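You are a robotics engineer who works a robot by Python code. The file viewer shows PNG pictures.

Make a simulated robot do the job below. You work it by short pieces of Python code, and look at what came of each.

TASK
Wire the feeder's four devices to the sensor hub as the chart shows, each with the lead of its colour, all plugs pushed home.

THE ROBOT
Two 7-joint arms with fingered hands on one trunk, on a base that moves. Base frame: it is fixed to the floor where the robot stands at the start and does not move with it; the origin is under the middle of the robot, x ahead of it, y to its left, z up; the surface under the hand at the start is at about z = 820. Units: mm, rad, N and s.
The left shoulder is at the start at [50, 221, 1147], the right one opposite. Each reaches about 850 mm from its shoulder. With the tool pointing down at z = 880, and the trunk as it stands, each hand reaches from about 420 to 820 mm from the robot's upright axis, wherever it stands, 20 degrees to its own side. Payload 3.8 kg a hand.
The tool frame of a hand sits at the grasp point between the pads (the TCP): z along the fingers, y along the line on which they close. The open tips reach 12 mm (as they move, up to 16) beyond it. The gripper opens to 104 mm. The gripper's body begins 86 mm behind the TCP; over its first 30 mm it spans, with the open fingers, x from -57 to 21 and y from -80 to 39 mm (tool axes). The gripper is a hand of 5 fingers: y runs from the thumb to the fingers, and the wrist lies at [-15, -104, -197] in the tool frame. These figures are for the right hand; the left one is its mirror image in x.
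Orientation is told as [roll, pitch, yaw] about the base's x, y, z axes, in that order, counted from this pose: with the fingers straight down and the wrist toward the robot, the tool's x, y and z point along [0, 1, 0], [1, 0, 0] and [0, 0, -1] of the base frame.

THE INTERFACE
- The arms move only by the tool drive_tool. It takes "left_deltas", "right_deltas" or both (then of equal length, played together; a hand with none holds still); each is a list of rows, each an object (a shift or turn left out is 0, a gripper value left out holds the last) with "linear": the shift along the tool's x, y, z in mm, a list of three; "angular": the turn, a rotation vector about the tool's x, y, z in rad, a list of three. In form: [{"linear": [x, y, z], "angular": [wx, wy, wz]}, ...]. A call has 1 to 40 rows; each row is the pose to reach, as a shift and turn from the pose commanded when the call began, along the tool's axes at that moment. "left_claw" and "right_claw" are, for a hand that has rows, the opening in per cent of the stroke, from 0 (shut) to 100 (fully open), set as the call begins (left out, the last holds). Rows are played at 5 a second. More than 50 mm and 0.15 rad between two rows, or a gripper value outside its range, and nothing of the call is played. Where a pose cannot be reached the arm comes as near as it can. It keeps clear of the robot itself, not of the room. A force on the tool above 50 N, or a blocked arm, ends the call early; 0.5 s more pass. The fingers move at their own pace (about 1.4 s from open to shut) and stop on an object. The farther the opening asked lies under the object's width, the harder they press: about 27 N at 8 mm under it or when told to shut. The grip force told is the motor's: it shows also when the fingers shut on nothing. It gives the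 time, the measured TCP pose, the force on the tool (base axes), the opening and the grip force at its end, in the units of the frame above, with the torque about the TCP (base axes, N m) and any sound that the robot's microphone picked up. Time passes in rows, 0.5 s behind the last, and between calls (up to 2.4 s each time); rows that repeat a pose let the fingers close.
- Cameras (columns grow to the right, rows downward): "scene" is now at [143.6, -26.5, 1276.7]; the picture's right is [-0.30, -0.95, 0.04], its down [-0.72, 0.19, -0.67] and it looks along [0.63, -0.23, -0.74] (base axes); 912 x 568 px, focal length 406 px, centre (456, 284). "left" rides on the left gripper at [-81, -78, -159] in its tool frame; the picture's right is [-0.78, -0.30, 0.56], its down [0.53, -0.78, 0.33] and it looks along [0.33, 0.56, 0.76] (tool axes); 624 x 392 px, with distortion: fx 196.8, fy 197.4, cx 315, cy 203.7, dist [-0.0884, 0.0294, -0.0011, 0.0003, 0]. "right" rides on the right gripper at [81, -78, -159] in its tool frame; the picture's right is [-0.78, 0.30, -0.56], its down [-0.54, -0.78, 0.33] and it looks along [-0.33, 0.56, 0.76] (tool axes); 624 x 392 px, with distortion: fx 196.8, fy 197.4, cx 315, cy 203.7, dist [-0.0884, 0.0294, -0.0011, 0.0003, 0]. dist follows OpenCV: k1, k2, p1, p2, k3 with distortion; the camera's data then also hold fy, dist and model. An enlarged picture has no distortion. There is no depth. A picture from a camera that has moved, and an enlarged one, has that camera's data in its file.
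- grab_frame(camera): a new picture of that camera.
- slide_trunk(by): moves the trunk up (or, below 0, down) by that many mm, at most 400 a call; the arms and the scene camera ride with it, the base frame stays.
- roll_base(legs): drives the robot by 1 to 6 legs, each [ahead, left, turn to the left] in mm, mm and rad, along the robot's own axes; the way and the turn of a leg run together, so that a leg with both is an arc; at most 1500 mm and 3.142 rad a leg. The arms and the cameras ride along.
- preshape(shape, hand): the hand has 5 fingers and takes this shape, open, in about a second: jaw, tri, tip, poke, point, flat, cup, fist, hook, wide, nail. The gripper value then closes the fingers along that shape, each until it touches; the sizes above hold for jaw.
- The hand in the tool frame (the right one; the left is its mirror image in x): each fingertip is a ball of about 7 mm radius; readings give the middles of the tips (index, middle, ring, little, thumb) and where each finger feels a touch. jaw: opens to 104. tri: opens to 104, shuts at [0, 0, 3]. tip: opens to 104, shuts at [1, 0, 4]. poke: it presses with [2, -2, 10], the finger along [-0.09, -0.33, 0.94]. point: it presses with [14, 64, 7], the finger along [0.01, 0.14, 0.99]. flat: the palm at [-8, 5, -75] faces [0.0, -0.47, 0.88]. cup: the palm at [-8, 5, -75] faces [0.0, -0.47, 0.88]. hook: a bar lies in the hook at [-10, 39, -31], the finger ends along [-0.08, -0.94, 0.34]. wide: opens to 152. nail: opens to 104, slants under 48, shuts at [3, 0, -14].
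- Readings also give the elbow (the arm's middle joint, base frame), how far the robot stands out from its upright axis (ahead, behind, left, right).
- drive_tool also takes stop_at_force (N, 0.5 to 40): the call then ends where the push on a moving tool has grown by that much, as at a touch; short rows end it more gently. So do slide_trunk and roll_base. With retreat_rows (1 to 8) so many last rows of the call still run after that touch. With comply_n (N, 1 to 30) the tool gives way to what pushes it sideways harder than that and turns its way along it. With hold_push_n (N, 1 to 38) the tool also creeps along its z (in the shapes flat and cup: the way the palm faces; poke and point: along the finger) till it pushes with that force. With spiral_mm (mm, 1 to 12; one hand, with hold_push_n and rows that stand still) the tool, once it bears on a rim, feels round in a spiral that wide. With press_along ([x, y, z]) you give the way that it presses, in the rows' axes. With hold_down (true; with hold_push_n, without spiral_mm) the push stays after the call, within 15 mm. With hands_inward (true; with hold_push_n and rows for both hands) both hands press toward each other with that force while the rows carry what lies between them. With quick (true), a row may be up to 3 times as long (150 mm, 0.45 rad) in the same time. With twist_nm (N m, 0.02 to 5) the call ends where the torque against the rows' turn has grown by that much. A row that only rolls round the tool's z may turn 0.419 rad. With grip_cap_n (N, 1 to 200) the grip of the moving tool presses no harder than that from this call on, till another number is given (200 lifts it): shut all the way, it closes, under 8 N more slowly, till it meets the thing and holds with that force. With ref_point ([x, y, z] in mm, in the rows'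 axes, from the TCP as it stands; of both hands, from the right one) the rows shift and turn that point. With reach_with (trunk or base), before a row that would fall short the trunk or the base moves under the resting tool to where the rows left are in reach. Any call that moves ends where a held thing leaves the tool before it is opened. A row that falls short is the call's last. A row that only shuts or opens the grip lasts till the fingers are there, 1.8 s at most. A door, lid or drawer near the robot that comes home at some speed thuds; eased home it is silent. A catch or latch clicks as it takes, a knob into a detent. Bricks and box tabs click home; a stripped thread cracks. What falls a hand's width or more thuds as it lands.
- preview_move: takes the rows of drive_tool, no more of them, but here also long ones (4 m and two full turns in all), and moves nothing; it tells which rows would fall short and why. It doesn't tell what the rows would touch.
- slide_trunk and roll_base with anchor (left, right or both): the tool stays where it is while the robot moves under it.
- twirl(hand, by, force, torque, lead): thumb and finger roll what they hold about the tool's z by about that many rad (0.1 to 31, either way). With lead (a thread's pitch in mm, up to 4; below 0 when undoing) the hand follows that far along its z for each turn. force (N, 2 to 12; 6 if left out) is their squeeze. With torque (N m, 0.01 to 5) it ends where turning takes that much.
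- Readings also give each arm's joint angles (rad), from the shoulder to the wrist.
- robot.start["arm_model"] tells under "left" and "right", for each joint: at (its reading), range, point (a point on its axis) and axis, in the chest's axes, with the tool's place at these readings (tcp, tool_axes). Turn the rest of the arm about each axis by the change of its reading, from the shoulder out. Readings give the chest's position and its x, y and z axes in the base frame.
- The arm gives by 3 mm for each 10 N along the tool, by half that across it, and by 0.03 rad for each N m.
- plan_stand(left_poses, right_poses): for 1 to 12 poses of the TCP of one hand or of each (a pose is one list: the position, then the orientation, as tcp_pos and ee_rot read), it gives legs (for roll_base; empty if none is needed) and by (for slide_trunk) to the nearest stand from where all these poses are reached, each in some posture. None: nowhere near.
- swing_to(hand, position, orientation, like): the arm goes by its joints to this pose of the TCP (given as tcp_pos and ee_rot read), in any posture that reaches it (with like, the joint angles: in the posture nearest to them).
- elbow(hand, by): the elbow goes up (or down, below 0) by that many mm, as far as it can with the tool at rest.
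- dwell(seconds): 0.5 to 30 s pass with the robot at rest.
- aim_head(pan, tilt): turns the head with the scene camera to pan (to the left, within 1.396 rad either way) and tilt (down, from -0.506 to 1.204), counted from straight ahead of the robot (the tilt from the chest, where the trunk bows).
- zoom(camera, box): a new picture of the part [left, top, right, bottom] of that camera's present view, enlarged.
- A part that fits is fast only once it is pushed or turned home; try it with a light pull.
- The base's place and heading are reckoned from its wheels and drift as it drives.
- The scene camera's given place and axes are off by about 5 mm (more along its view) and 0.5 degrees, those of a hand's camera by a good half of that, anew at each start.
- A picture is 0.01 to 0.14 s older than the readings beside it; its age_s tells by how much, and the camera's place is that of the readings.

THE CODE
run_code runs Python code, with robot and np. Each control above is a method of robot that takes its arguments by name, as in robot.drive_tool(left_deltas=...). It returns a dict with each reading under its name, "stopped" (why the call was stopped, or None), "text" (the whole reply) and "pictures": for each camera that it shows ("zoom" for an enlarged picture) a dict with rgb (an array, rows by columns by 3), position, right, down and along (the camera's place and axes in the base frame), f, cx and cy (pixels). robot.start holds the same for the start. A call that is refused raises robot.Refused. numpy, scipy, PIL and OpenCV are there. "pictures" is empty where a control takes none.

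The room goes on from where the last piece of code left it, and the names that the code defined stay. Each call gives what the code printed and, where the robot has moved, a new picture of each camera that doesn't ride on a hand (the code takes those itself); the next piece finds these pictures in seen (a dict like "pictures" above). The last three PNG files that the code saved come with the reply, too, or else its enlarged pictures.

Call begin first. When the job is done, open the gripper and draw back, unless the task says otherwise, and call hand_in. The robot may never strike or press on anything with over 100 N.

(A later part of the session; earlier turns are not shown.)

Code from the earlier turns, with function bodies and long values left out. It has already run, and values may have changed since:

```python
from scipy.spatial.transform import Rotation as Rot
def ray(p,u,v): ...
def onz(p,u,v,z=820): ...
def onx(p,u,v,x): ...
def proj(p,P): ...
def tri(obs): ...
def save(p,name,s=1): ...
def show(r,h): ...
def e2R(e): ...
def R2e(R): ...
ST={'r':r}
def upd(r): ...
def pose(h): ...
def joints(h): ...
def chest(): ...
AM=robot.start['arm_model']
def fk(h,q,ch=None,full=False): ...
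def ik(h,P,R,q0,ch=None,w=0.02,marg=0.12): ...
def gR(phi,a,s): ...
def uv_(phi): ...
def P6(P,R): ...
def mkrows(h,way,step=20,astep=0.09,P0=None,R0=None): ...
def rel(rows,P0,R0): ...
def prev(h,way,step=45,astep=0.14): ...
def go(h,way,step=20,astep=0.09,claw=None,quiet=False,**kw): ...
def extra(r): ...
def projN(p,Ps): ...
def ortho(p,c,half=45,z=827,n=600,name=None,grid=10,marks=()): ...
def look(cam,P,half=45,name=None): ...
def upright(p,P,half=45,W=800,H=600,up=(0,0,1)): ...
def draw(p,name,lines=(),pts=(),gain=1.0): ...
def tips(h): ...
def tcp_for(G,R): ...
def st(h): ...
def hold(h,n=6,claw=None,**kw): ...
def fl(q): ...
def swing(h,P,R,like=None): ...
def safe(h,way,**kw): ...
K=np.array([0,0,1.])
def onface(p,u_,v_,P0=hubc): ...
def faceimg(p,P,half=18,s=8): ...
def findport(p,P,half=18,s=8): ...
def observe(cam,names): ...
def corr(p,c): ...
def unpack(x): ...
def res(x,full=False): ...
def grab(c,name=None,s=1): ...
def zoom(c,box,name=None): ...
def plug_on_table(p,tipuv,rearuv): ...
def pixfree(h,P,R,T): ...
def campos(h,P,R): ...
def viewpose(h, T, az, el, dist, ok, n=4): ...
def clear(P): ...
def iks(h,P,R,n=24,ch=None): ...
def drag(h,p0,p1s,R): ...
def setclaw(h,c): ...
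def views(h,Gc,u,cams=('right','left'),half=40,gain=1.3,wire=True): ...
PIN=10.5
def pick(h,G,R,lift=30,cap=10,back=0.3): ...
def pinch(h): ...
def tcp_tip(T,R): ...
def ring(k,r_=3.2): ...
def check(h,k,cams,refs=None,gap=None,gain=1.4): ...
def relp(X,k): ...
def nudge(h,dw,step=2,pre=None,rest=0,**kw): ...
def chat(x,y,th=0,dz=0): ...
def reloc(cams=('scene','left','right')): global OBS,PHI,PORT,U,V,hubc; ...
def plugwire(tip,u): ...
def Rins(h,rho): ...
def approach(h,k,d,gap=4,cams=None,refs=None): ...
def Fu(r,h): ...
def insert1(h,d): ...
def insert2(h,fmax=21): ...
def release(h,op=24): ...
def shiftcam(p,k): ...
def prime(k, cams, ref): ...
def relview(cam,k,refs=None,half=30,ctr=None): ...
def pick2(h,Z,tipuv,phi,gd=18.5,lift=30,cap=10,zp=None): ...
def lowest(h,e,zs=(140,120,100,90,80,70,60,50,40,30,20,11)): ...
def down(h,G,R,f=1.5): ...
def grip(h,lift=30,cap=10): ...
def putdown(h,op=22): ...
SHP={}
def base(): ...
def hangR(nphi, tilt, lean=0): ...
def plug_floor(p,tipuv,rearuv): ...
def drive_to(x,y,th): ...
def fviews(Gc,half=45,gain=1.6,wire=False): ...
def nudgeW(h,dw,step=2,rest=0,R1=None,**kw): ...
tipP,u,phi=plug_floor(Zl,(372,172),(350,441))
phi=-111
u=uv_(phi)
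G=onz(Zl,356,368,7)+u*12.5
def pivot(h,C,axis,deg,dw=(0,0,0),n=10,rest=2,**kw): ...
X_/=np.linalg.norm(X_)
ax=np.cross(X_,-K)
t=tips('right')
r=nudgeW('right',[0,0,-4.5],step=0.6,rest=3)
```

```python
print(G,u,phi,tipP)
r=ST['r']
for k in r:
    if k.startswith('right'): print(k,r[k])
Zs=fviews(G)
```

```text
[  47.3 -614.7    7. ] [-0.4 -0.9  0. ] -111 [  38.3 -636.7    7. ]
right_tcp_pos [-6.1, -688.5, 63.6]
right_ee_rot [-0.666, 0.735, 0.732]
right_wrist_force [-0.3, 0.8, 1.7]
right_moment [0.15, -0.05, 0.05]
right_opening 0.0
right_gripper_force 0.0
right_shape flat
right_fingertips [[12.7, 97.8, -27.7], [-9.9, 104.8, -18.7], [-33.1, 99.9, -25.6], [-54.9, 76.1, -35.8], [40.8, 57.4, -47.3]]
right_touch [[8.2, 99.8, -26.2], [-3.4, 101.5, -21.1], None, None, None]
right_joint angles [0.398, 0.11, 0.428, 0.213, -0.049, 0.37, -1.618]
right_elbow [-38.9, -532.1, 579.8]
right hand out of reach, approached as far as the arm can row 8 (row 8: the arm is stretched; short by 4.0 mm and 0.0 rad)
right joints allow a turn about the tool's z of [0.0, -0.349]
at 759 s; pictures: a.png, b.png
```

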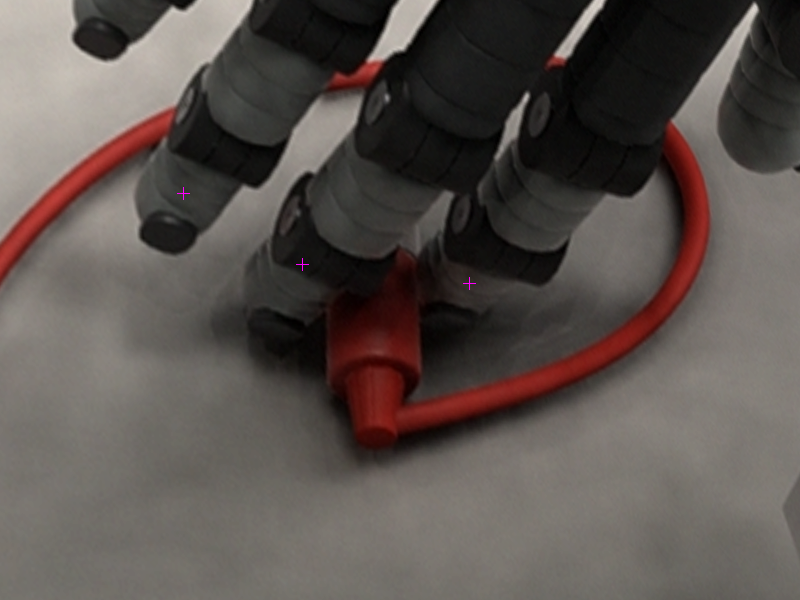

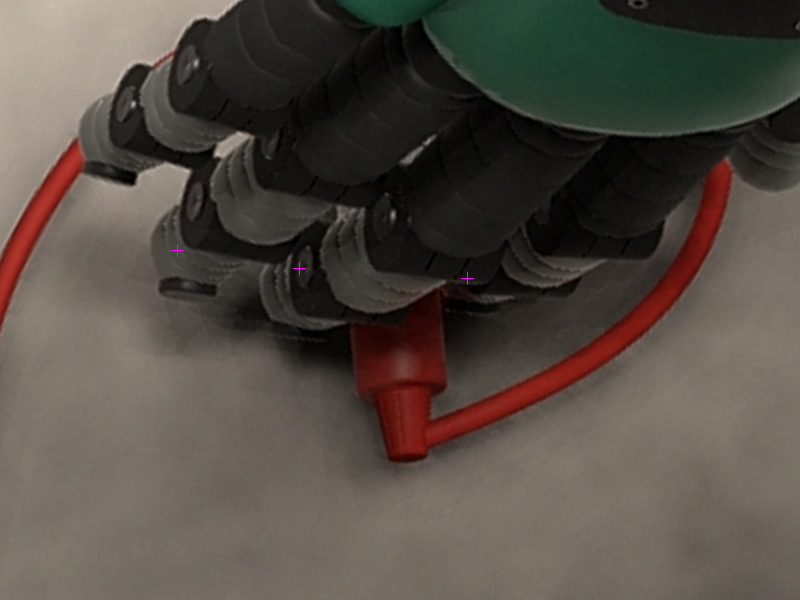

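```python
r=nudgeW('right',[0,0,5],step=1,rest=2)
if r['right_touch'][0] and r['right_touch'][1]:
    r=nudgeW('right',[0,0,6],step=1.5,rest=2)
Zs=fviews(G+[0,0,8])
```

```text
moved [-0.6 -0.2  5.2] F [ 0.3  0.  -0.1] stopped None heard None q4 0.463
   tips_t [[11.6, 96.7, -25.1], [-11.4, 105.6, -19.6]] touch [[8.6, 100.8, -23.0], [-5.6, 103.6, -23.0], None, None, None] z [13.  14.4]
moved [1.1 0.8 5.6] F [-0.3  0.2 -0.1] stopped None heard None q4 0.567
   tips_t [[11.0, 100.2, -31.3], [-9.5, 104.9, -17.7]] touch [[6.5, 105.5, -29.7], [-4.6, 106.1, -24.2], None, None, None] z [20.1 18.5]
at 763 s; pictures: scene, a.png, b.png
```

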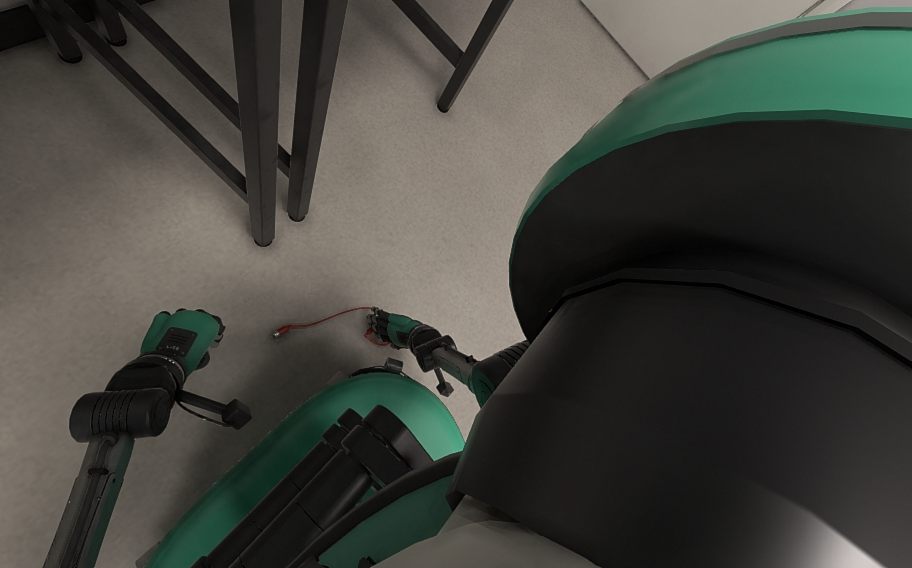

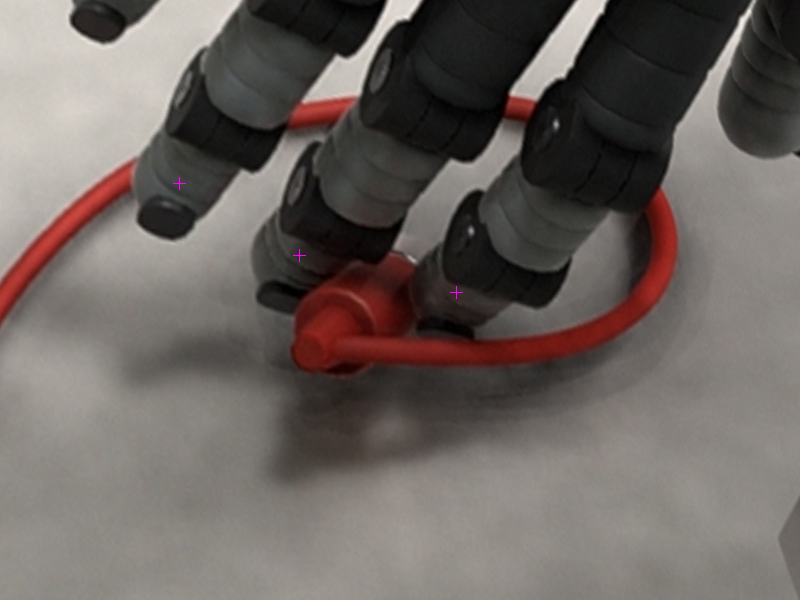

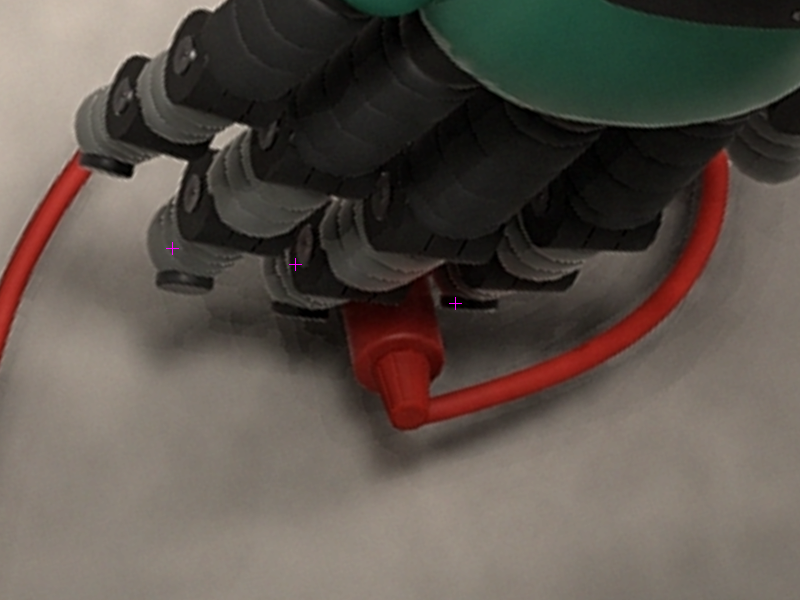

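```python
print(base()); print(pose('left'),joints('left')); print(pose('right'),joints('right'))
print(ST['r'].keys())
```

```text
(array([-147.2, -249.6,    0. ]), array([[ 1. ,  0.1,  0. ],
       [-0.1,  1. , -0. ],
       [-0. ,  0. ,  1. ]]))
(array([ 241.9, -362.9,  231.7]), array([[ 0.9,  0.4,  0. ],
       [ 0.4, -0.9, -0. ],
       [-0. ,  0. , -1. ]])) [ 0.5  0.2 -0.8  1.4  0.3 -0.6 -0.3]
(array([  -5.6, -687.9,   74.4]), array([[-0.8,  0.6,  0. ],
       [ 0.3,  0.5, -0.8],
       [-0.5, -0.7, -0.6]])) [ 0.2  0.   0.4  0.6  0.   0.2 -1.6]
dict_keys(['stopped', 'text', 'clock', 'left_tcp_pos', 'left_ee_rot', 'left_wrist_force', 'left_mean force', 'left_moment', 'left_opening', 'left_gripper_force', 'left_shape', 'left_fingertips', 'left_joint angles', 'left_elbow', 'right_tcp_pos', 'right_ee_rot', 'right_wrist_force', 'right_mean force', 'right_moment', 'right_opening', 'right_gripper_force', 'right_shape', 'right_fingertips', 'right_touch', 'right_joint angles', 'right_elbow', "right joints allow a turn about the tool's z of", 'trunk travel left (down, up)', 'robot x, y, heading', 'stands out', 'chest position', 'chest axes', 'head pan, tilt', 'pictures'])
at 763 s; pictures: none, as the robot has not moved
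```

```python
def toW(p):
    B0,BR=base();return B0+BR@np.array(p,float)
def toB(p):
    B0,BR=base();return BR.T@(np.array(p,float)-B0)
print(toB(tips('right')[:2].mean(0)),toB([206,-484,7]))
for z in (150,200,250,300,350):
  for y in (-150,-230):
    for a in (45,60):
        o=iks('left',toW([350,y,z]),gR(-97,a,-1),n=6)
        print(z,y,a,(round(o[0][0],2),fl(o[0][1])) if o else None)
r=nudgeW('right',[8,-3,50],step=6,rest=1)
G=tips('right')[:2].mean(0)
Zs=fviews(G,half=60)
```

```text
[ 243.2 -339.    19.3] [ 380.6 -186.6    7. ]
150 -150 45 None
150 -150 60 None
150 -230 45 None
150 -230 60 None
200 -150 45 (np.float64(0.44), [0.8, 0.04, -1.8, 0.82, 1.88, 0.63, 0.06])
200 -150 60 (np.float64(0.24), [0.67, -0.17, -1.5, 0.28, 0.84, 0.74, 0.97])
200 -230 45 None
200 -230 60 None
250 -150 45 (np.float64(0.6), [0.89, 0.19, -1.84, 1.19, 2.15, 0.71, -0.23])
250 -150 60 (np.float64(0.56), [0.55, 0.15, -1.29, 0.97, 0.98, 0.46, 0.56])
250 -230 45 (np.float64(0.29), [0.58, -0.08, -1.31, 0.91, -1.34, -0.46, 2.71])
250 -230 60 (np.float64(0.27), [0.68, -0.13, -1.51, 0.64, -1.93, -0.57, -2.62])
300 -150 45 (np.float64(0.58), [0.28, 0.18, -0.97, 1.46, -0.96, -0.31, 2.01])
300 -150 60 (np.float64(0.71), [0.82, 0.31, -1.72, 1.3, 1.74, 0.64, 0.13])
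300 -230 45 (np.float64(0.46), [0.76, 0.06, -1.61, 1.22, -0.87, -0.69, 2.53])
300 -230 60 (np.float64(0.47), [0.74, 0.06, -1.61, 1.07, 1.71, 0.58, 0.07])
350 -150 45 (np.float64(0.7), [0.33, 0.3, -1.09, 1.68, -0.75, -0.49, 1.9])
350 -150 60 (np.float64(0.17), [0.13, 0.17, -0.78, 1.55, -2.4, -0.02, -2.83])
350 -230 45 (np.float64(0.52), [0.92, 0.12, -1.76, 1.46, -0.65, -0.87, 2.47])
350 -230 60 (np.float64(0.55), [0.56, 0.15, -1.34, 1.35, 1.83, 0.44, -0.36])
moved [ 7.3 -4.3 51.8] F [-0.3  0.6  0.1] stopped None heard None q4 1.086
   tips_t [[11.1, 93.4, -20.6], [-11.3, 105.9, -18.7]] touch None z [70.2 71. ]
at 769 s; pictures: scene, a.png, b.png
```

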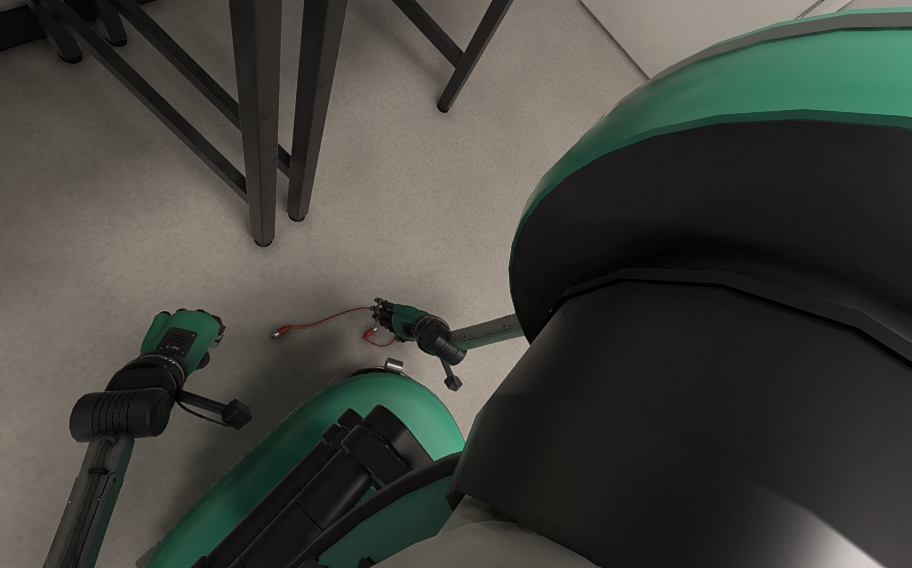

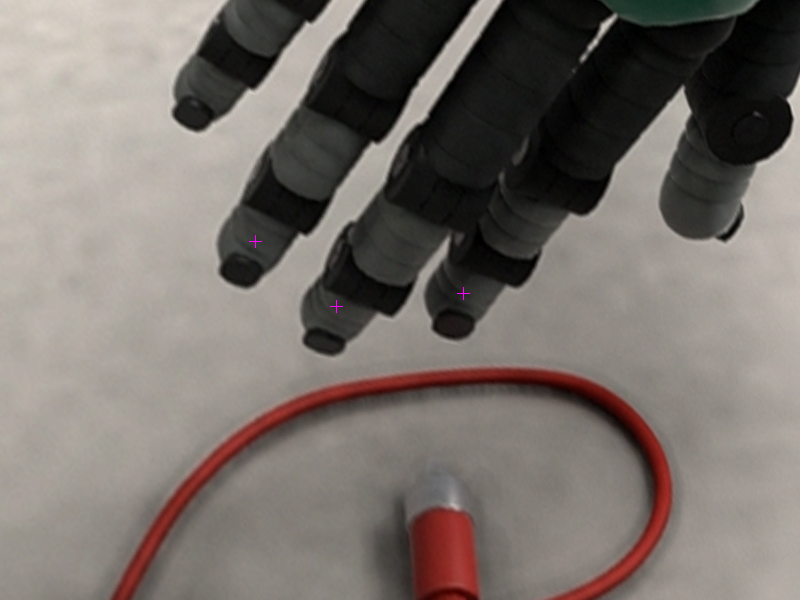

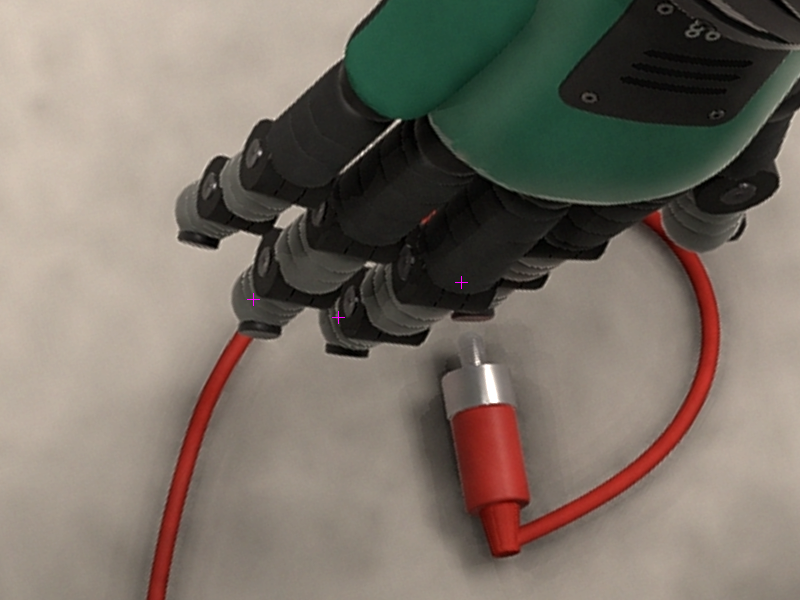

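```python
r=ST['r']
for k in ['trunk travel left (down, up)','stands out','chest position','chest axes','robot x, y, heading']: print(k,r[k])
for h in ('left','right'):
    p,R_,pts=fk(h,joints(h),None,True)
    print(h,[np.round(toB(x)).tolist() for x in pts],np.round(toB(p)))
    print(AM[h]['range'])
print(SHP)
print(robot.start.keys())
print(r['text'])
```

```text
trunk travel left (down, up) [-1.0, 455.0]
stands out [461.0, 363.0, 325.0, 457.0]
chest position [-26.5, -267.1, 892.1]
chest axes [[0.8524, -0.1116, -0.5108], [0.1298, 0.9915, 0.0001], [0.5065, -0.0664, 0.8597]]
robot x, y, heading [-147.2, -249.5, -0.13]
left [[156.0, 150.0, 872.0], [156.0, 219.0, 872.0], [149.0, 234.0, 786.0], [153.0, 247.0, 580.0], [214.0, 186.0, 513.0], [356.0, 35.0, 430.0], [374.0, 7.0, 386.0]] [401. -61. 233.]
[[-1.15192, 2.96706], [-0.40143, 2.56563], [-2.56563, 2.56563], [0.03491, 2.51327], [-2.86234, 2.86234], [-2.00713, 2.00713], [-3.00197, 3.00197]]
right [[156.0, -154.0, 872.0], [156.0, -223.0, 872.0], [132.0, -277.0, 808.0], [88.0, -385.0, 637.0], [98.0, -382.0, 529.0], [144.0, -321.0, 319.0], [165.0, -338.0, 271.0]] [ 206. -419.  127.]
[[-1.15192, 2.96706], [-0.40143, 2.56563], [-2.56563, 2.56563], [0.03491, 2.51327], [-2.86234, 2.86234], [-2.00713, 2.00713], [-3.00197, 3.00197]]
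{('flat', 100): array([[ 12.9,  95.6, -24. ],
       [-10.1, 105.7, -20.8],
       [-32.7,  97.9, -23.9],
       [-55.6,  76.5, -36.1],
       [ 40. ,  56.8, -46.9]]), ('flat', 70): array([[ 12.9,  95.6, -24. ],
       [-10.1, 105.7, -20.8],
       [-32.7,  97.9, -23.9],
       [-55.6,  76.5, -36.1],
       [ 40. ,  56.8, -46.9]]), ('flat', 40): array([[ 12.9,  95.6, -24. ],
       [-10.1, 105.7, -20.8],
       [-32.7,  97.9, -23.9],
       [-55.6,  76.5, -36.1],
       [ 40. ,  56.8, -46.9]]), ('flat', 0): array([[ 12.9,  95.6, -24. ],
       [-10.1, 105.7, -20.8],
       [-32.7,  97.9, -23.9],
       [-55.6,  76.5, -36.1],
       [ 40. ,  56.8, -46.9]]), ('cup', 100): array([[ 18.8,  98.5, -28.5],
       [ -9.8, 108.7, -22.1],
       [-37.9, 100.5, -26.9],
       [-64. ,  76.5, -40.6],
       [ 53.6,  39.5, -33.6]]), ('cup', 70): array([[ 18.7,  90.6, -18.5],
       [ -9.5,  99.6, -11.7],
       [-36.9,  94.4, -19.9],
       [-63.4,  70.4, -32.3],
       [ 53.9,  41.6, -35.5]]), ('cup', 40): array([[ 17.1,  81.2, -10.4],
       [ -9.7,  90.7,  -5. ],
       [-34.8,  76.5,  -4.1],
       [-61.9,  62.5, -24. ],
       [ 53.5,  40.7, -34.8]]), ('cup', 0): array([[  8. ,  10.8,  -6. ],
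       [ -9.7,  11.7,   0.5],
       [-36.3,  86.1, -14.2],
       [-44.7,   2.3, -21.2],
       [ 45. ,  46.1, -38.4]]), ('point', 100): array([[ 14.5,  62.6,   0. ],
       [-10.4,  -7.1, -56.7],
       [-24.9,  -8.8, -62.6],
       [-37.1,  -9.7, -67.1],
       [ 17.8,  31. , -27. ]]), ('point', 70): array([[ 14.5,  62.6,   0. ],
       [-10.4,  -7.1, -56.7],
       [-24.9,  -8.8, -62.6],
       [-37.1,  -9.7, -67.1],
       [ 17.8,  31. , -27. ]]), ('point', 40): array([[ 14.5,  62.6,   0. ],
       [-10.4,  -7.1, -56.7],
       [-24.9,  -8.8, -62.6],
       [-37.1,  -9.7, -67.1],
       [ 17.8,  31. , -27. ]]), ('point', 0): array([[ 14.5,  62.6,   0. ],
       [-10.4,  -7.1, -56.7],
       [-24.9,  -8.8, -62.6],
       [-37.1,  -9.7, -67.1],
       [ 17.8,  31. , -27. ]]), ('poke', 100): array([[  1.5,   0.7,   2.2],
       [ -8.8,  -3.9, -46.7],
       [-25. ,  -6.8, -55.3],
       [-37.8,  -9.4, -61.8],
       [  6.9,  -2.7, -41.2]]), ('poke', 70): array([[  1.5,   0.7,   2.2],
       [ -8.8,  -3.9, -46.7],
       [-25. ,  -6.8, -55.3],
       [-37.8,  -9.4, -61.8],
       [  6.9,  -2.7, -41.2]]), ('poke', 40): array([[  1.5,   0.7,   2.2],
       [ -8.8,  -3.9, -46.7],
       [-25. ,  -6.8, -55.3],
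       [-37.8,  -9.4, -61.8],
       [  6.9,  -2.7, -41.2]]), ('poke', 0): array([[  1.5,   0.7,   2.2],
       [ -8.8,  -3.9, -46.7],
       [-25. ,  -6.8, -55.3],
       [-37.8,  -9.4, -61.8],
       [  6.9,  -2.7, -41.2]]), ('hook', 100): array([[  7.5,  33. , -16.4],
       [-10.1,  36.4,  -9.9],
       [-27.8,  31. , -16.2],
       [-47.1,  20.6, -30.1],
       [ 48.5,  48.6, -41.6]]), ('hook', 70): array([[  6.2,  17.9, -25.1],
       [-10. ,  20.2, -20. ],
       [-26.7,  15.9, -24.8],
       [-45.6,  10. , -38.5],
       [ 49.7,  48.9, -42.1]]), ('hook', 40): array([[  7.1,   9.3, -37.4],
       [-10.6,   9.8, -33.2],
       [-27.6,   6. , -37.2],
       [-44.2,   1.8, -49.8],
       [ 49.7,  48.9, -42.1]]), ('hook', 0): array([[  7. ,   2.8, -56.4],
       [ -9.6,   3. , -54.7],
       [-27.2,  -0.7, -58. ],
       [-43.8,  -2.7, -57.7],
       [ 38.7,  53. , -43.8]]), ('wide', 100): array([[  6.6,  81.7, -13.2],
       [-11. ,  83.5, -13.3],
       [-27.9,  83.3, -17.2],
       [-45.5,  75.7, -36.2],
       [  0.5, -82.8, -15.3]]), ('wide', 70): array([[  6.8,  59.8,   1.8],
       [-11.6,  59.8,   2.9],
       [-27.4,  60.3,  -1.4],
       [-43.4,  57.8, -20. ],
       [ -0.3, -59.7,   1.3]]), ('wide', 40): array([[  6. ,  37. ,   4.1],
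       [-10.8,  37.9,   3.8],
       [-27.7,  38.2,  -0.9],
       [-43. ,  40. , -12. ],
       [ -0.4, -38.3,   3.2]]), ('wide', 0): array([[  6. ,   5.3,   4.1],
       [-11.5,   1.5,   3.3],
       [-26.5,   3.8,   0.2],
       [-43. ,   6.1, -12. ],
       [  0.5,  -4. ,   2. ]]), ('jaw', 100): array([[  5.7,  56.5,   3. ],
       [-10.7,  59.3,   4.2],
       [-27.9,  60.4,  -0.3],
       [-43.7,  55.8, -17.5],
       [ -0.4, -59.3,   1.6]]), ('jaw', 70): array([[  5.5,  43.6,   4.1],
       [-11.4,  43.1,   4. ],
       [-27.9,  42.6,   0.4],
       [-42.1,  41.9, -12.1],
       [ -0.1, -43.9,   3.5]]), ('jaw', 40): array([[  6.1,  26.9,   3.8],
       [-11.4,  27.4,   3.7],
       [-27.6,  28.9,   0.7],
       [-43.1,  29.8, -11.7],
       [ -0.3, -29.5,   2.5]]), ('jaw', 0): array([[  5.5,   5.3,   4.8],
       [-11.3,   3.8,   3.1],
       [-29. ,   2.6,  -0.3],
       [-42.7,   6.6, -11.6],
       [ -1.5,  -3. ,   2.2]])}
dict_keys(['stopped', 'text', 'clock', 'left_tcp_pos', 'left_ee_rot', 'left_wrist_force', 'left_moment', 'left_opening', 'left_gripper_force', 'left_shape', 'left_fingertips', 'left_joint angles', 'left_elbow', 'right_tcp_pos', 'right_ee_rot', 'right_wrist_force', 'right_moment', 'right_opening', 'right_gripper_force', 'right_shape', 'right_fingertips', 'right_joint angles', 'right_elbow', 'trunk travel left (down, up)', 'robot x, y, heading', 'stands out', 'chest position', 'chest axes', 'head pan, tilt', 'pictures', 'arm_model'])
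clock: 768.5
left_tcp_pos: [241.9, -362.9, 231.8]
left_ee_rot: [-0.002, -0.005, -1.131]
left_wrist_force: [0.2, 0.6, -0.1]
left_moment: [-0.03, -0.02, -0.01]
left_opening: 2.7
left_gripper_force: 0.1
left_shape: tri
left_fingertips: [[-8.7, 8.7, 3.8], [10.2, 9.4, 3.4], [24.6, -7.4, -56.0], [36.0, -8.3, -62.1], [0.8, -9.6, 2.7]]
left_joint angles: [0.457, 0.169, -0.824, 1.365, 0.274, -0.555, -0.332]
left_elbow: [35.2, -23.8, 580.0]
right_tcp_pos: [1.7, -692.2, 126.2]
right_ee_rot: [-0.668, 0.738, 0.728]
right_wrist_force: [-0.3, 0.6, 0.1]
right_moment: [0.02, -0.03, -0.02]
right_opening: 0.0
right_gripper_force: 0.0
right_shape: flat
right_fingertips: [[11.1, 93.4, -20.6], [-11.3, 105.9, -18.7], [-33.1, 99.9, -25.6], [-55.4, 76.2, -36.8], [40.8, 57.4, -47.3]]
right_joint angles: [0.182, 0.67, -0.941, 1.086, 2.302, 0.618, -2.588]
right_elbow: [-110.4, -643.9, 634.7]
right joints allow a turn about the tool's z of: [0.524, -0.349]
trunk travel left (down, up): [-1.0, 455.0]
robot x, y, heading: [-147.2, -249.5, -0.13]
stands out: [461.0, 363.0, 325.0, 457.0]
chest position: [-26.5, -267.1, 892.1]
chest axes: [[0.8524, -0.1116, -0.5108], [0.1298, 0.9915, 0.0001], [0.5065, -0.0664, 0.8597]]
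head pan, tilt: [-0.901, 0.899]
at 769 s; pictures: none, as the robot has not moved
```

```python
Gc=np.array([50,-612,7.])
Zs=[upright(look(c,Gc,110),Gc,80,up=(0,0,1) if c=='left' else uv_(phi)) for c in ('left','scene')]
draw(Zs[0],'a.png',gain=1.4);draw(Zs[1],'b.png',gain=1.4)
```

```text
at 769 s; pictures: a.png, b.png
```

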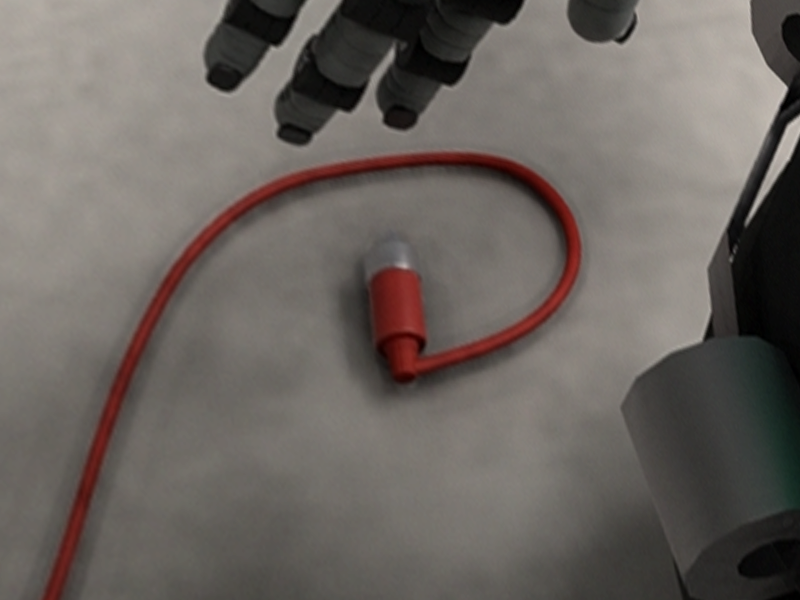

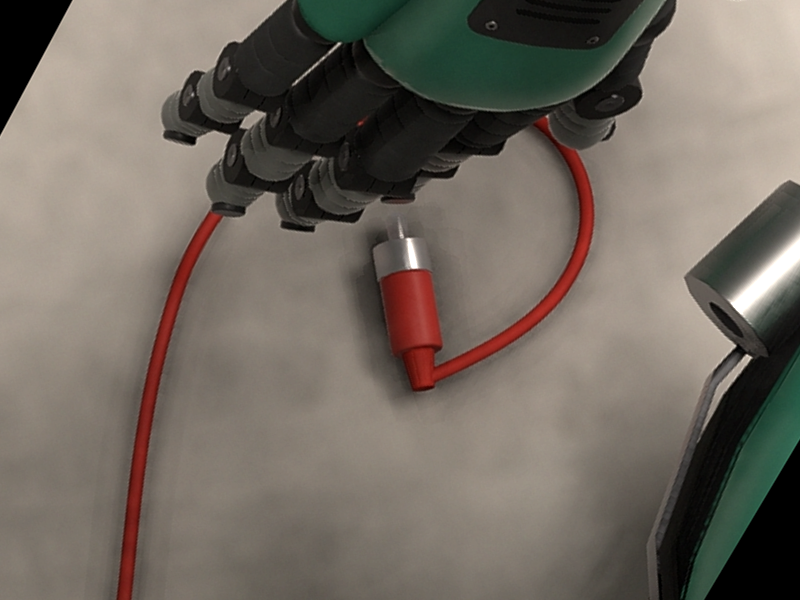

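```python
tipP,u,phi=plug_floor(Zs[1],(394,222),(425,387))
print(plug_floor(Zs[0],(391,239),(406,375)))
print(tri([(Zs[0],406,375),(Zs[1],425,387)]))
G=tipP-u*(PIN+15)
r=upd(robot.preshape(shape='cup',hand='right'))
print(r['right_fingertips'],r['right_opening'])
Rh=hangR(phi,22,3)
Mc=np.array([4.5,103.6,-25.3])
safe('right',[(G+K*20-Rh@Mc,Rh)],step=10)
hold('right',3)
print(tips('right')[:3],ST['r']['right_fingertips'])
Zs=fviews(G+K*5,wire=True)
```

```text
tipball [  43.7 -632.9    7. ] len 46.6 phi -100.8
tipball [  46.1 -632.9    7. ] len 45.9 phi -102.2
(array([  45.6, -635.4,    7. ]), array([-0.2, -1. ,  0. ]), np.float64(-102.15751984541838))
(array([  54. , -588.1,    5.9]), [1.7, 1.7])
[[18.6, 98.2, -25.7], [-8.9, 110.1, -23.9], [-38.0, 100.6, -27.6], [-63.0, 75.9, -38.6], [51.6, 44.2, -37.6]] 59.5
right tcp [  14.3 -693.    83.4] rot [-35.   43.   54.9] F [ 0.5 -0.1  0.6] M [-0.03, -0.01, -0.04] open 59.0 gf 0.2 stopped None
   q [0.32, 0.52, -1.03, 0.72, 1.96, 0.44, -2.38] elbow [-74.2, -608.1, 611.2]
[[  35.5 -609.2   24.5]
 [  65.  -610.1   26.4]
 [  86.5 -620.    46.4]] [[18.4, 99.6, -27.8], [-8.9, 110.1, -23.9], [-38.1, 99.6, -24.9], [-63.8, 75.5, -39.0], [53.4, 41.5, -34.6]]
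at 772 s; pictures: scene, a.png, b.png
```

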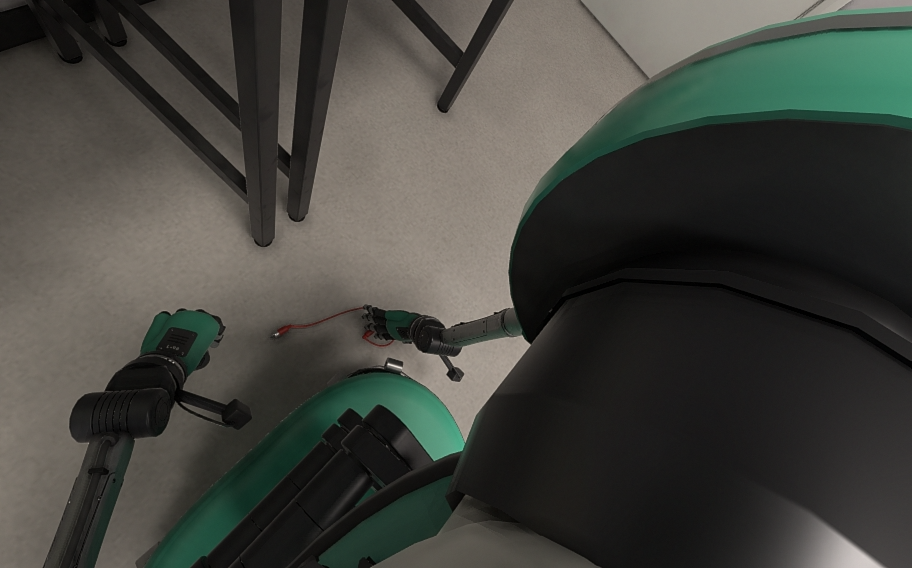

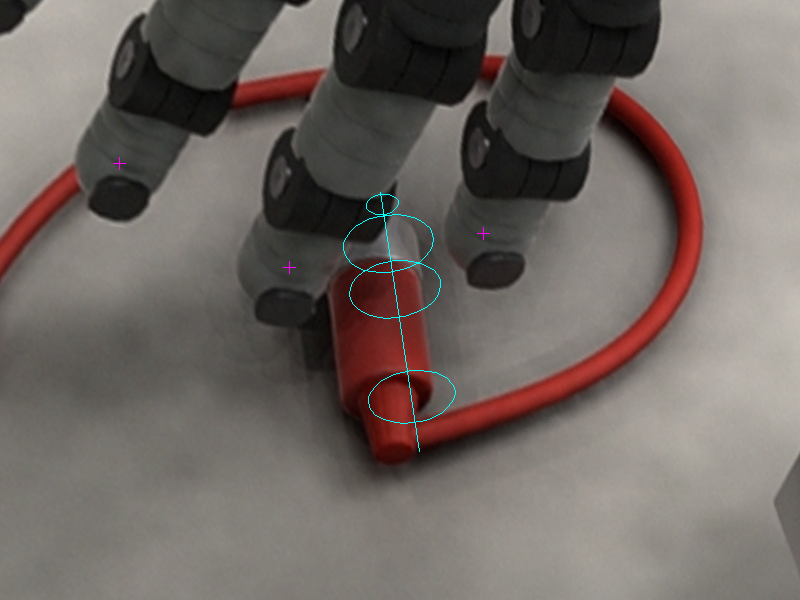

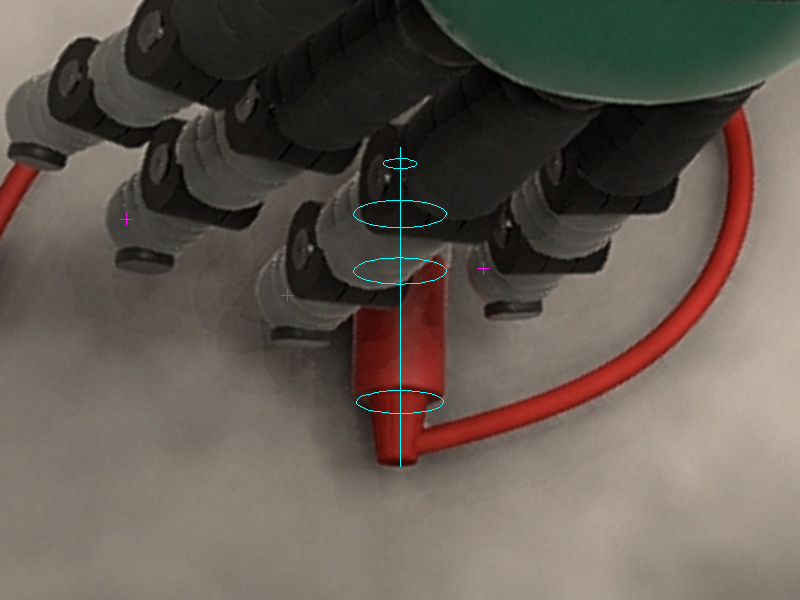

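```python
P,R=pose('right')
way=[(P+[1.3,0,0],Rh),(P+[1.3,0,-10],Rh)]
rows=mkrows('right',way,3)+mkrows('right',[(P+[1.3,0,-23],Rh)],1.5,P0=way[-1][0],R0=Rh)
r=upd(robot.drive_tool(right_deltas=rel(rows,P,R),stop_at_force=2.5))
show(r,'right');print(tips('right')[:2],r.get('right_touch'),r['right_fingertips'][:2],joints('right'))
Zs=fviews(G+K*3)
```

```text
right tcp [  14.6 -693.1   65.9] rot [-34.9  43.1  55.5] F [ 0.  -0.6 -0.5] M [0.02, 0.01, -0.03] open 59.0 gf 0.1 stopped stopped in row 13 (right hand): the force on the tool changed by as much as was asked; the commanded pose now lies on the row's line, as far along as the tool got
[[  34.9 -608.7    6.7]
 [  64.4 -609.4    8.6]] None [[18.4, 99.6, -27.8], [-8.9, 110.1, -23.9]] [ 0.3  0.3 -0.4  0.4  0.8  0.3 -1.9]
at 776 s; pictures: scene, a.png, b.png
```

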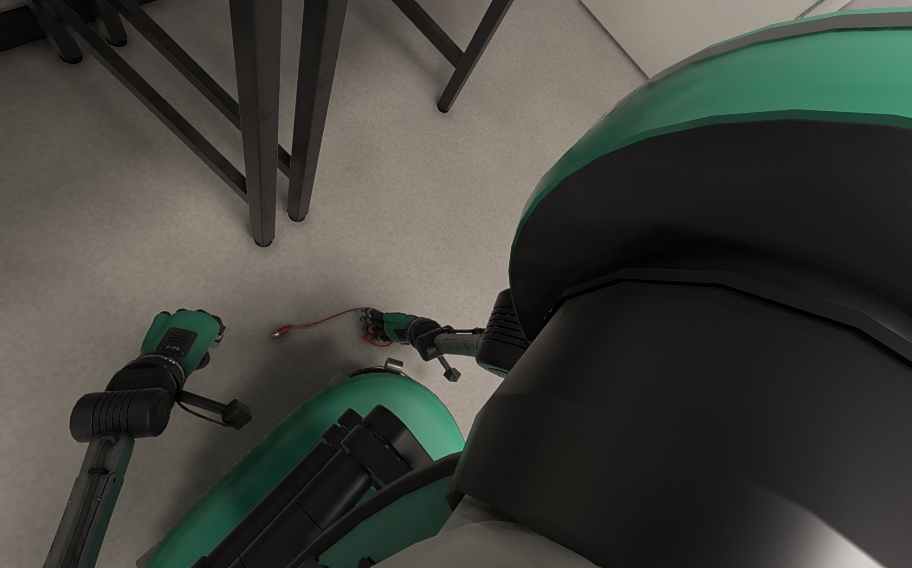

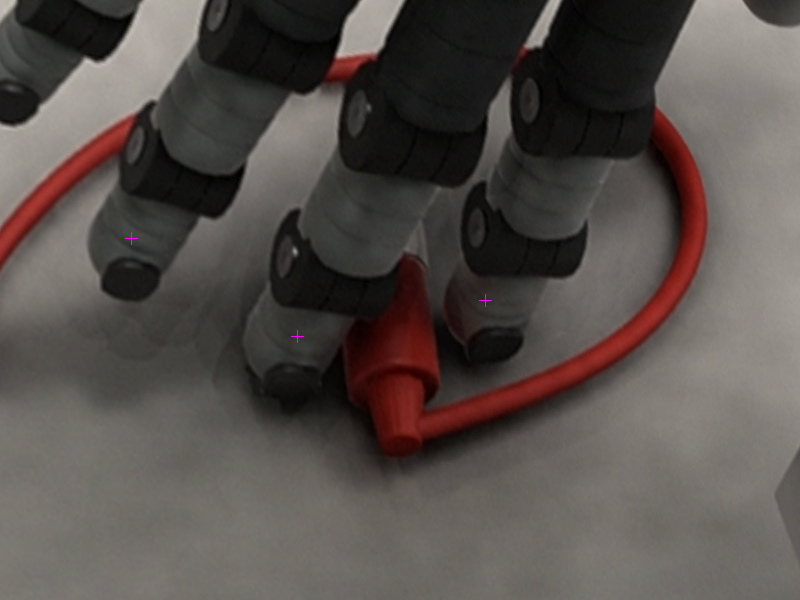

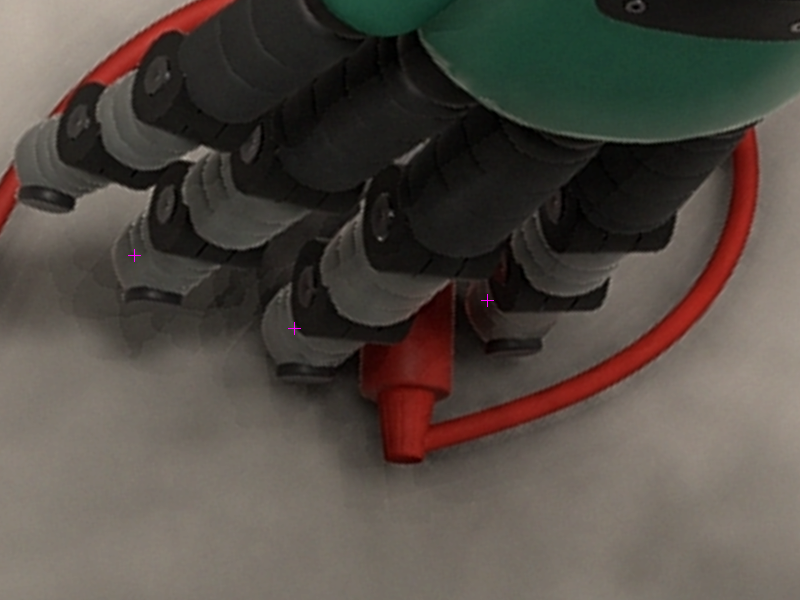

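```python
r=nudgeW('right',[-0.3,-1.5,-2.5],step=1,rest=3)
r=upd(robot.preshape(shape='flat',hand='right'));print(r['right_fingertips'][:2],r.get('right_touch'),tips('right')[:2,2])
r=nudgeW('right',[0,0,-3.5],step=1.2,rest=2)
Zs=fviews(G+K*3)
```

```text
moved [-0.4  1.9 -3.5] F [-1.7 -2.2 11.3] stopped None heard None q4 0.246
   tips_t [[19.3, 98.0, -28.3], [-8.9, 110.1, -23.9]] touch [[22.4, 104.4, -26.9], None, None, None, None] z [6.8 7.8]
[[14.4, 99.1, -27.9], [-11.7, 106.4, -19.2]] [[19.1, 106.0, -26.8], [-5.9, 108.6, -21.7], None, None, None] [7.4 7.8]
moved [ 4.1 -1.2  0.7] F [0.  0.3 0.5] stopped None heard None q4 0.276
   tips_t [[9.8, 90.1, -16.5], [-11.3, 107.3, -20.1]] touch [[6.1, 98.0, -18.6], [-6.9, 104.6, -22.0], None, None, None] z [7.7 7. ]
at 780 s; pictures: scene, a.png, b.png
```

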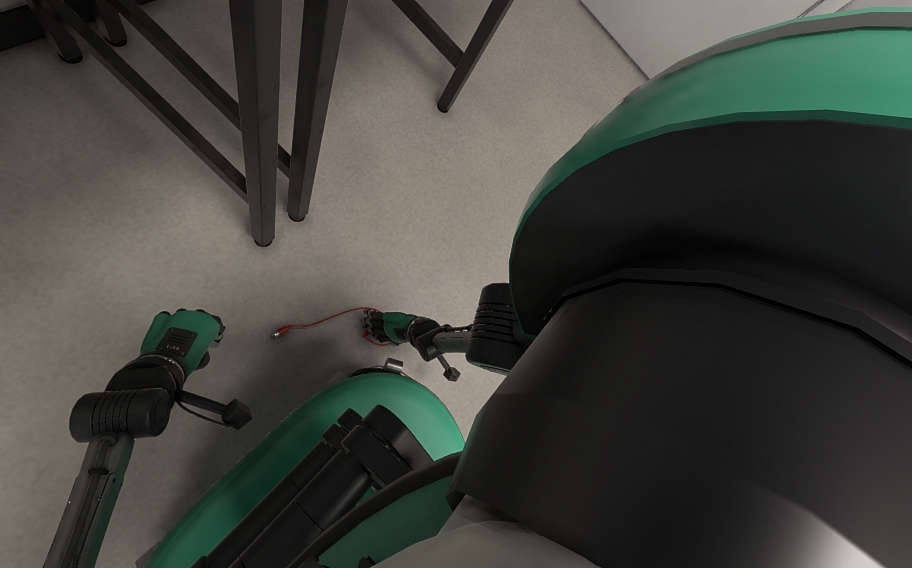

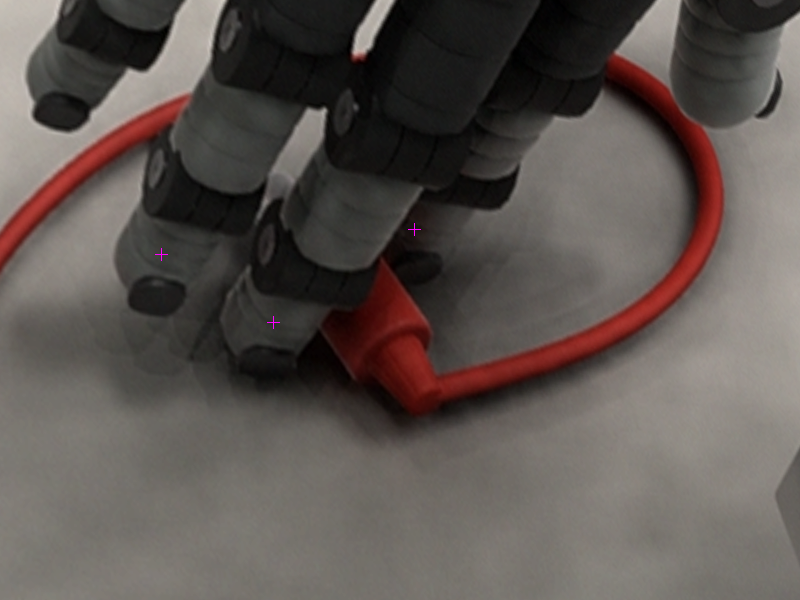

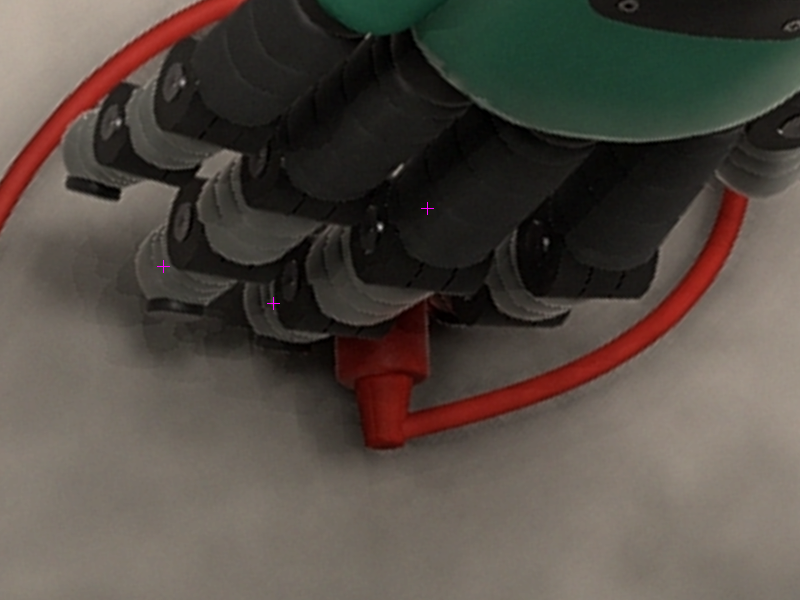

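```python
r=upd(robot.preshape(shape='wide',hand='right'));print(r['right_fingertips'][:3],r.get('right_touch'),tips('right')[:3,2],r['right_wrist_force'],r['right_opening'])
r=hold('right',2);print(r['right_fingertips'][:3],r.get('right_touch'),tips('right')[:3,2],r['right_wrist_force'])
Gc=tips('right')[:2].mean(0)
Zs=fviews(Gc)
```

```text
[[10.3, 83.8, -14.4], [-13.4, 83.0, -12.7], [-28.2, 85.7, -17.6]] [[4.7, 82.0, -15.1], [-8.8, 83.6, -11.8], None, None, None] [10.3 19.7 27. ] [-0.8, 0.2, -0.1] 127.5
[[8.7, 82.3, -14.5], [-12.8, 84.3, -13.8], [-27.0, 84.1, -16.8]] [[5.6, 83.4, -12.6], [-8.5, 83.5, -13.7], None, None, None] [12.2 19.4 27.3] [-0.1, -0.4, -0.2]
at 783 s; pictures: scene, a.png, b.png
```

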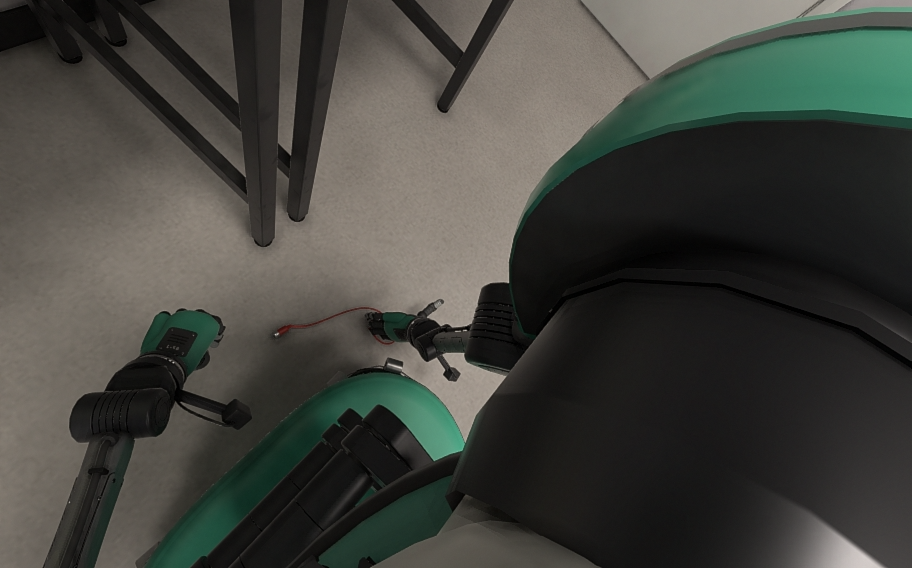

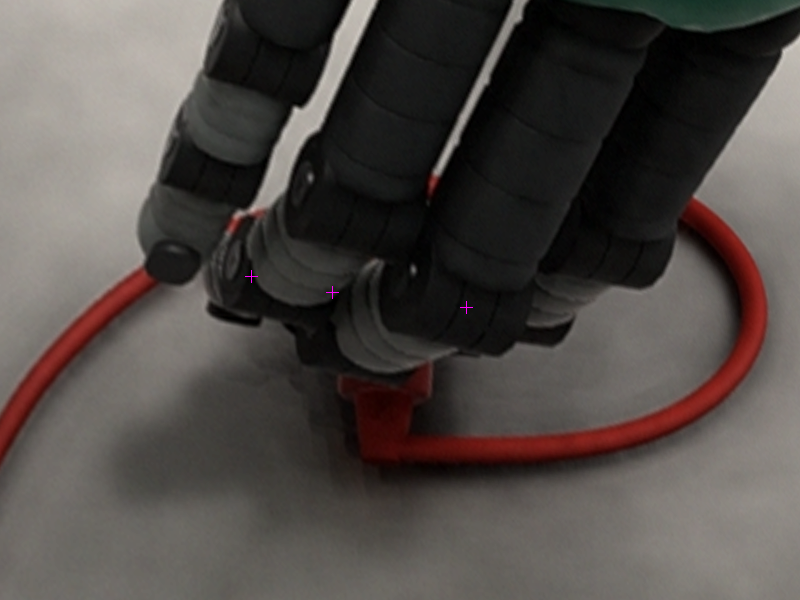

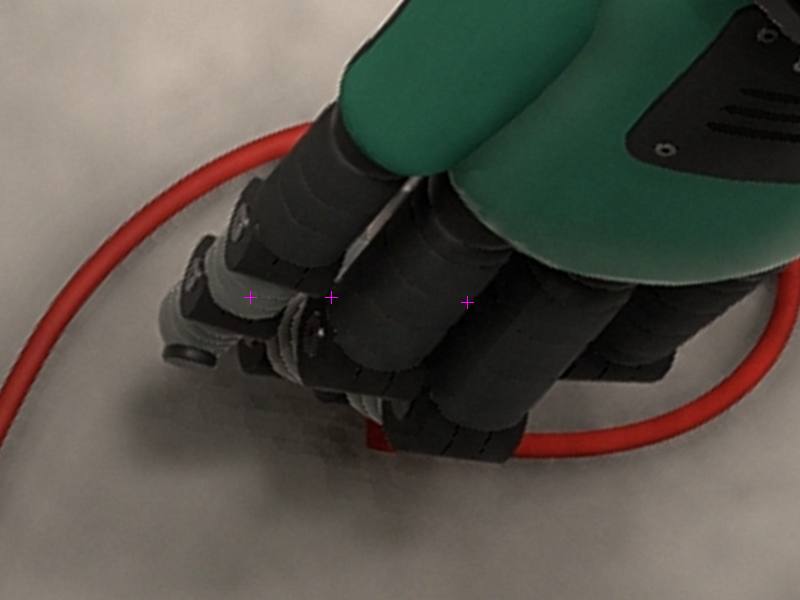

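```python
r=nudgeW('right',[0,0,25],step=4,rest=2)
Gc=tips('right')[:2].mean(0)
Z=upright(look('right',Gc,55),Gc,45);draw(Z,'c.png',(),tips('right')[:3],1.6)
Zs=fviews(Gc)
```

```text
moved [ 0.1 -1.1 24.6] F [ 0.1 -0.   0.1] stopped None heard None q4 0.766
   tips_t [[8.6, 82.6, -14.2], [-13.4, 83.2, -12.7]] touch [[4.0, 85.4, -12.6], [-9.3, 84.7, -13.4], None, None, None] z [36.3 44.2]
at 785 s; pictures: scene, c.png, a.png, b.png
```

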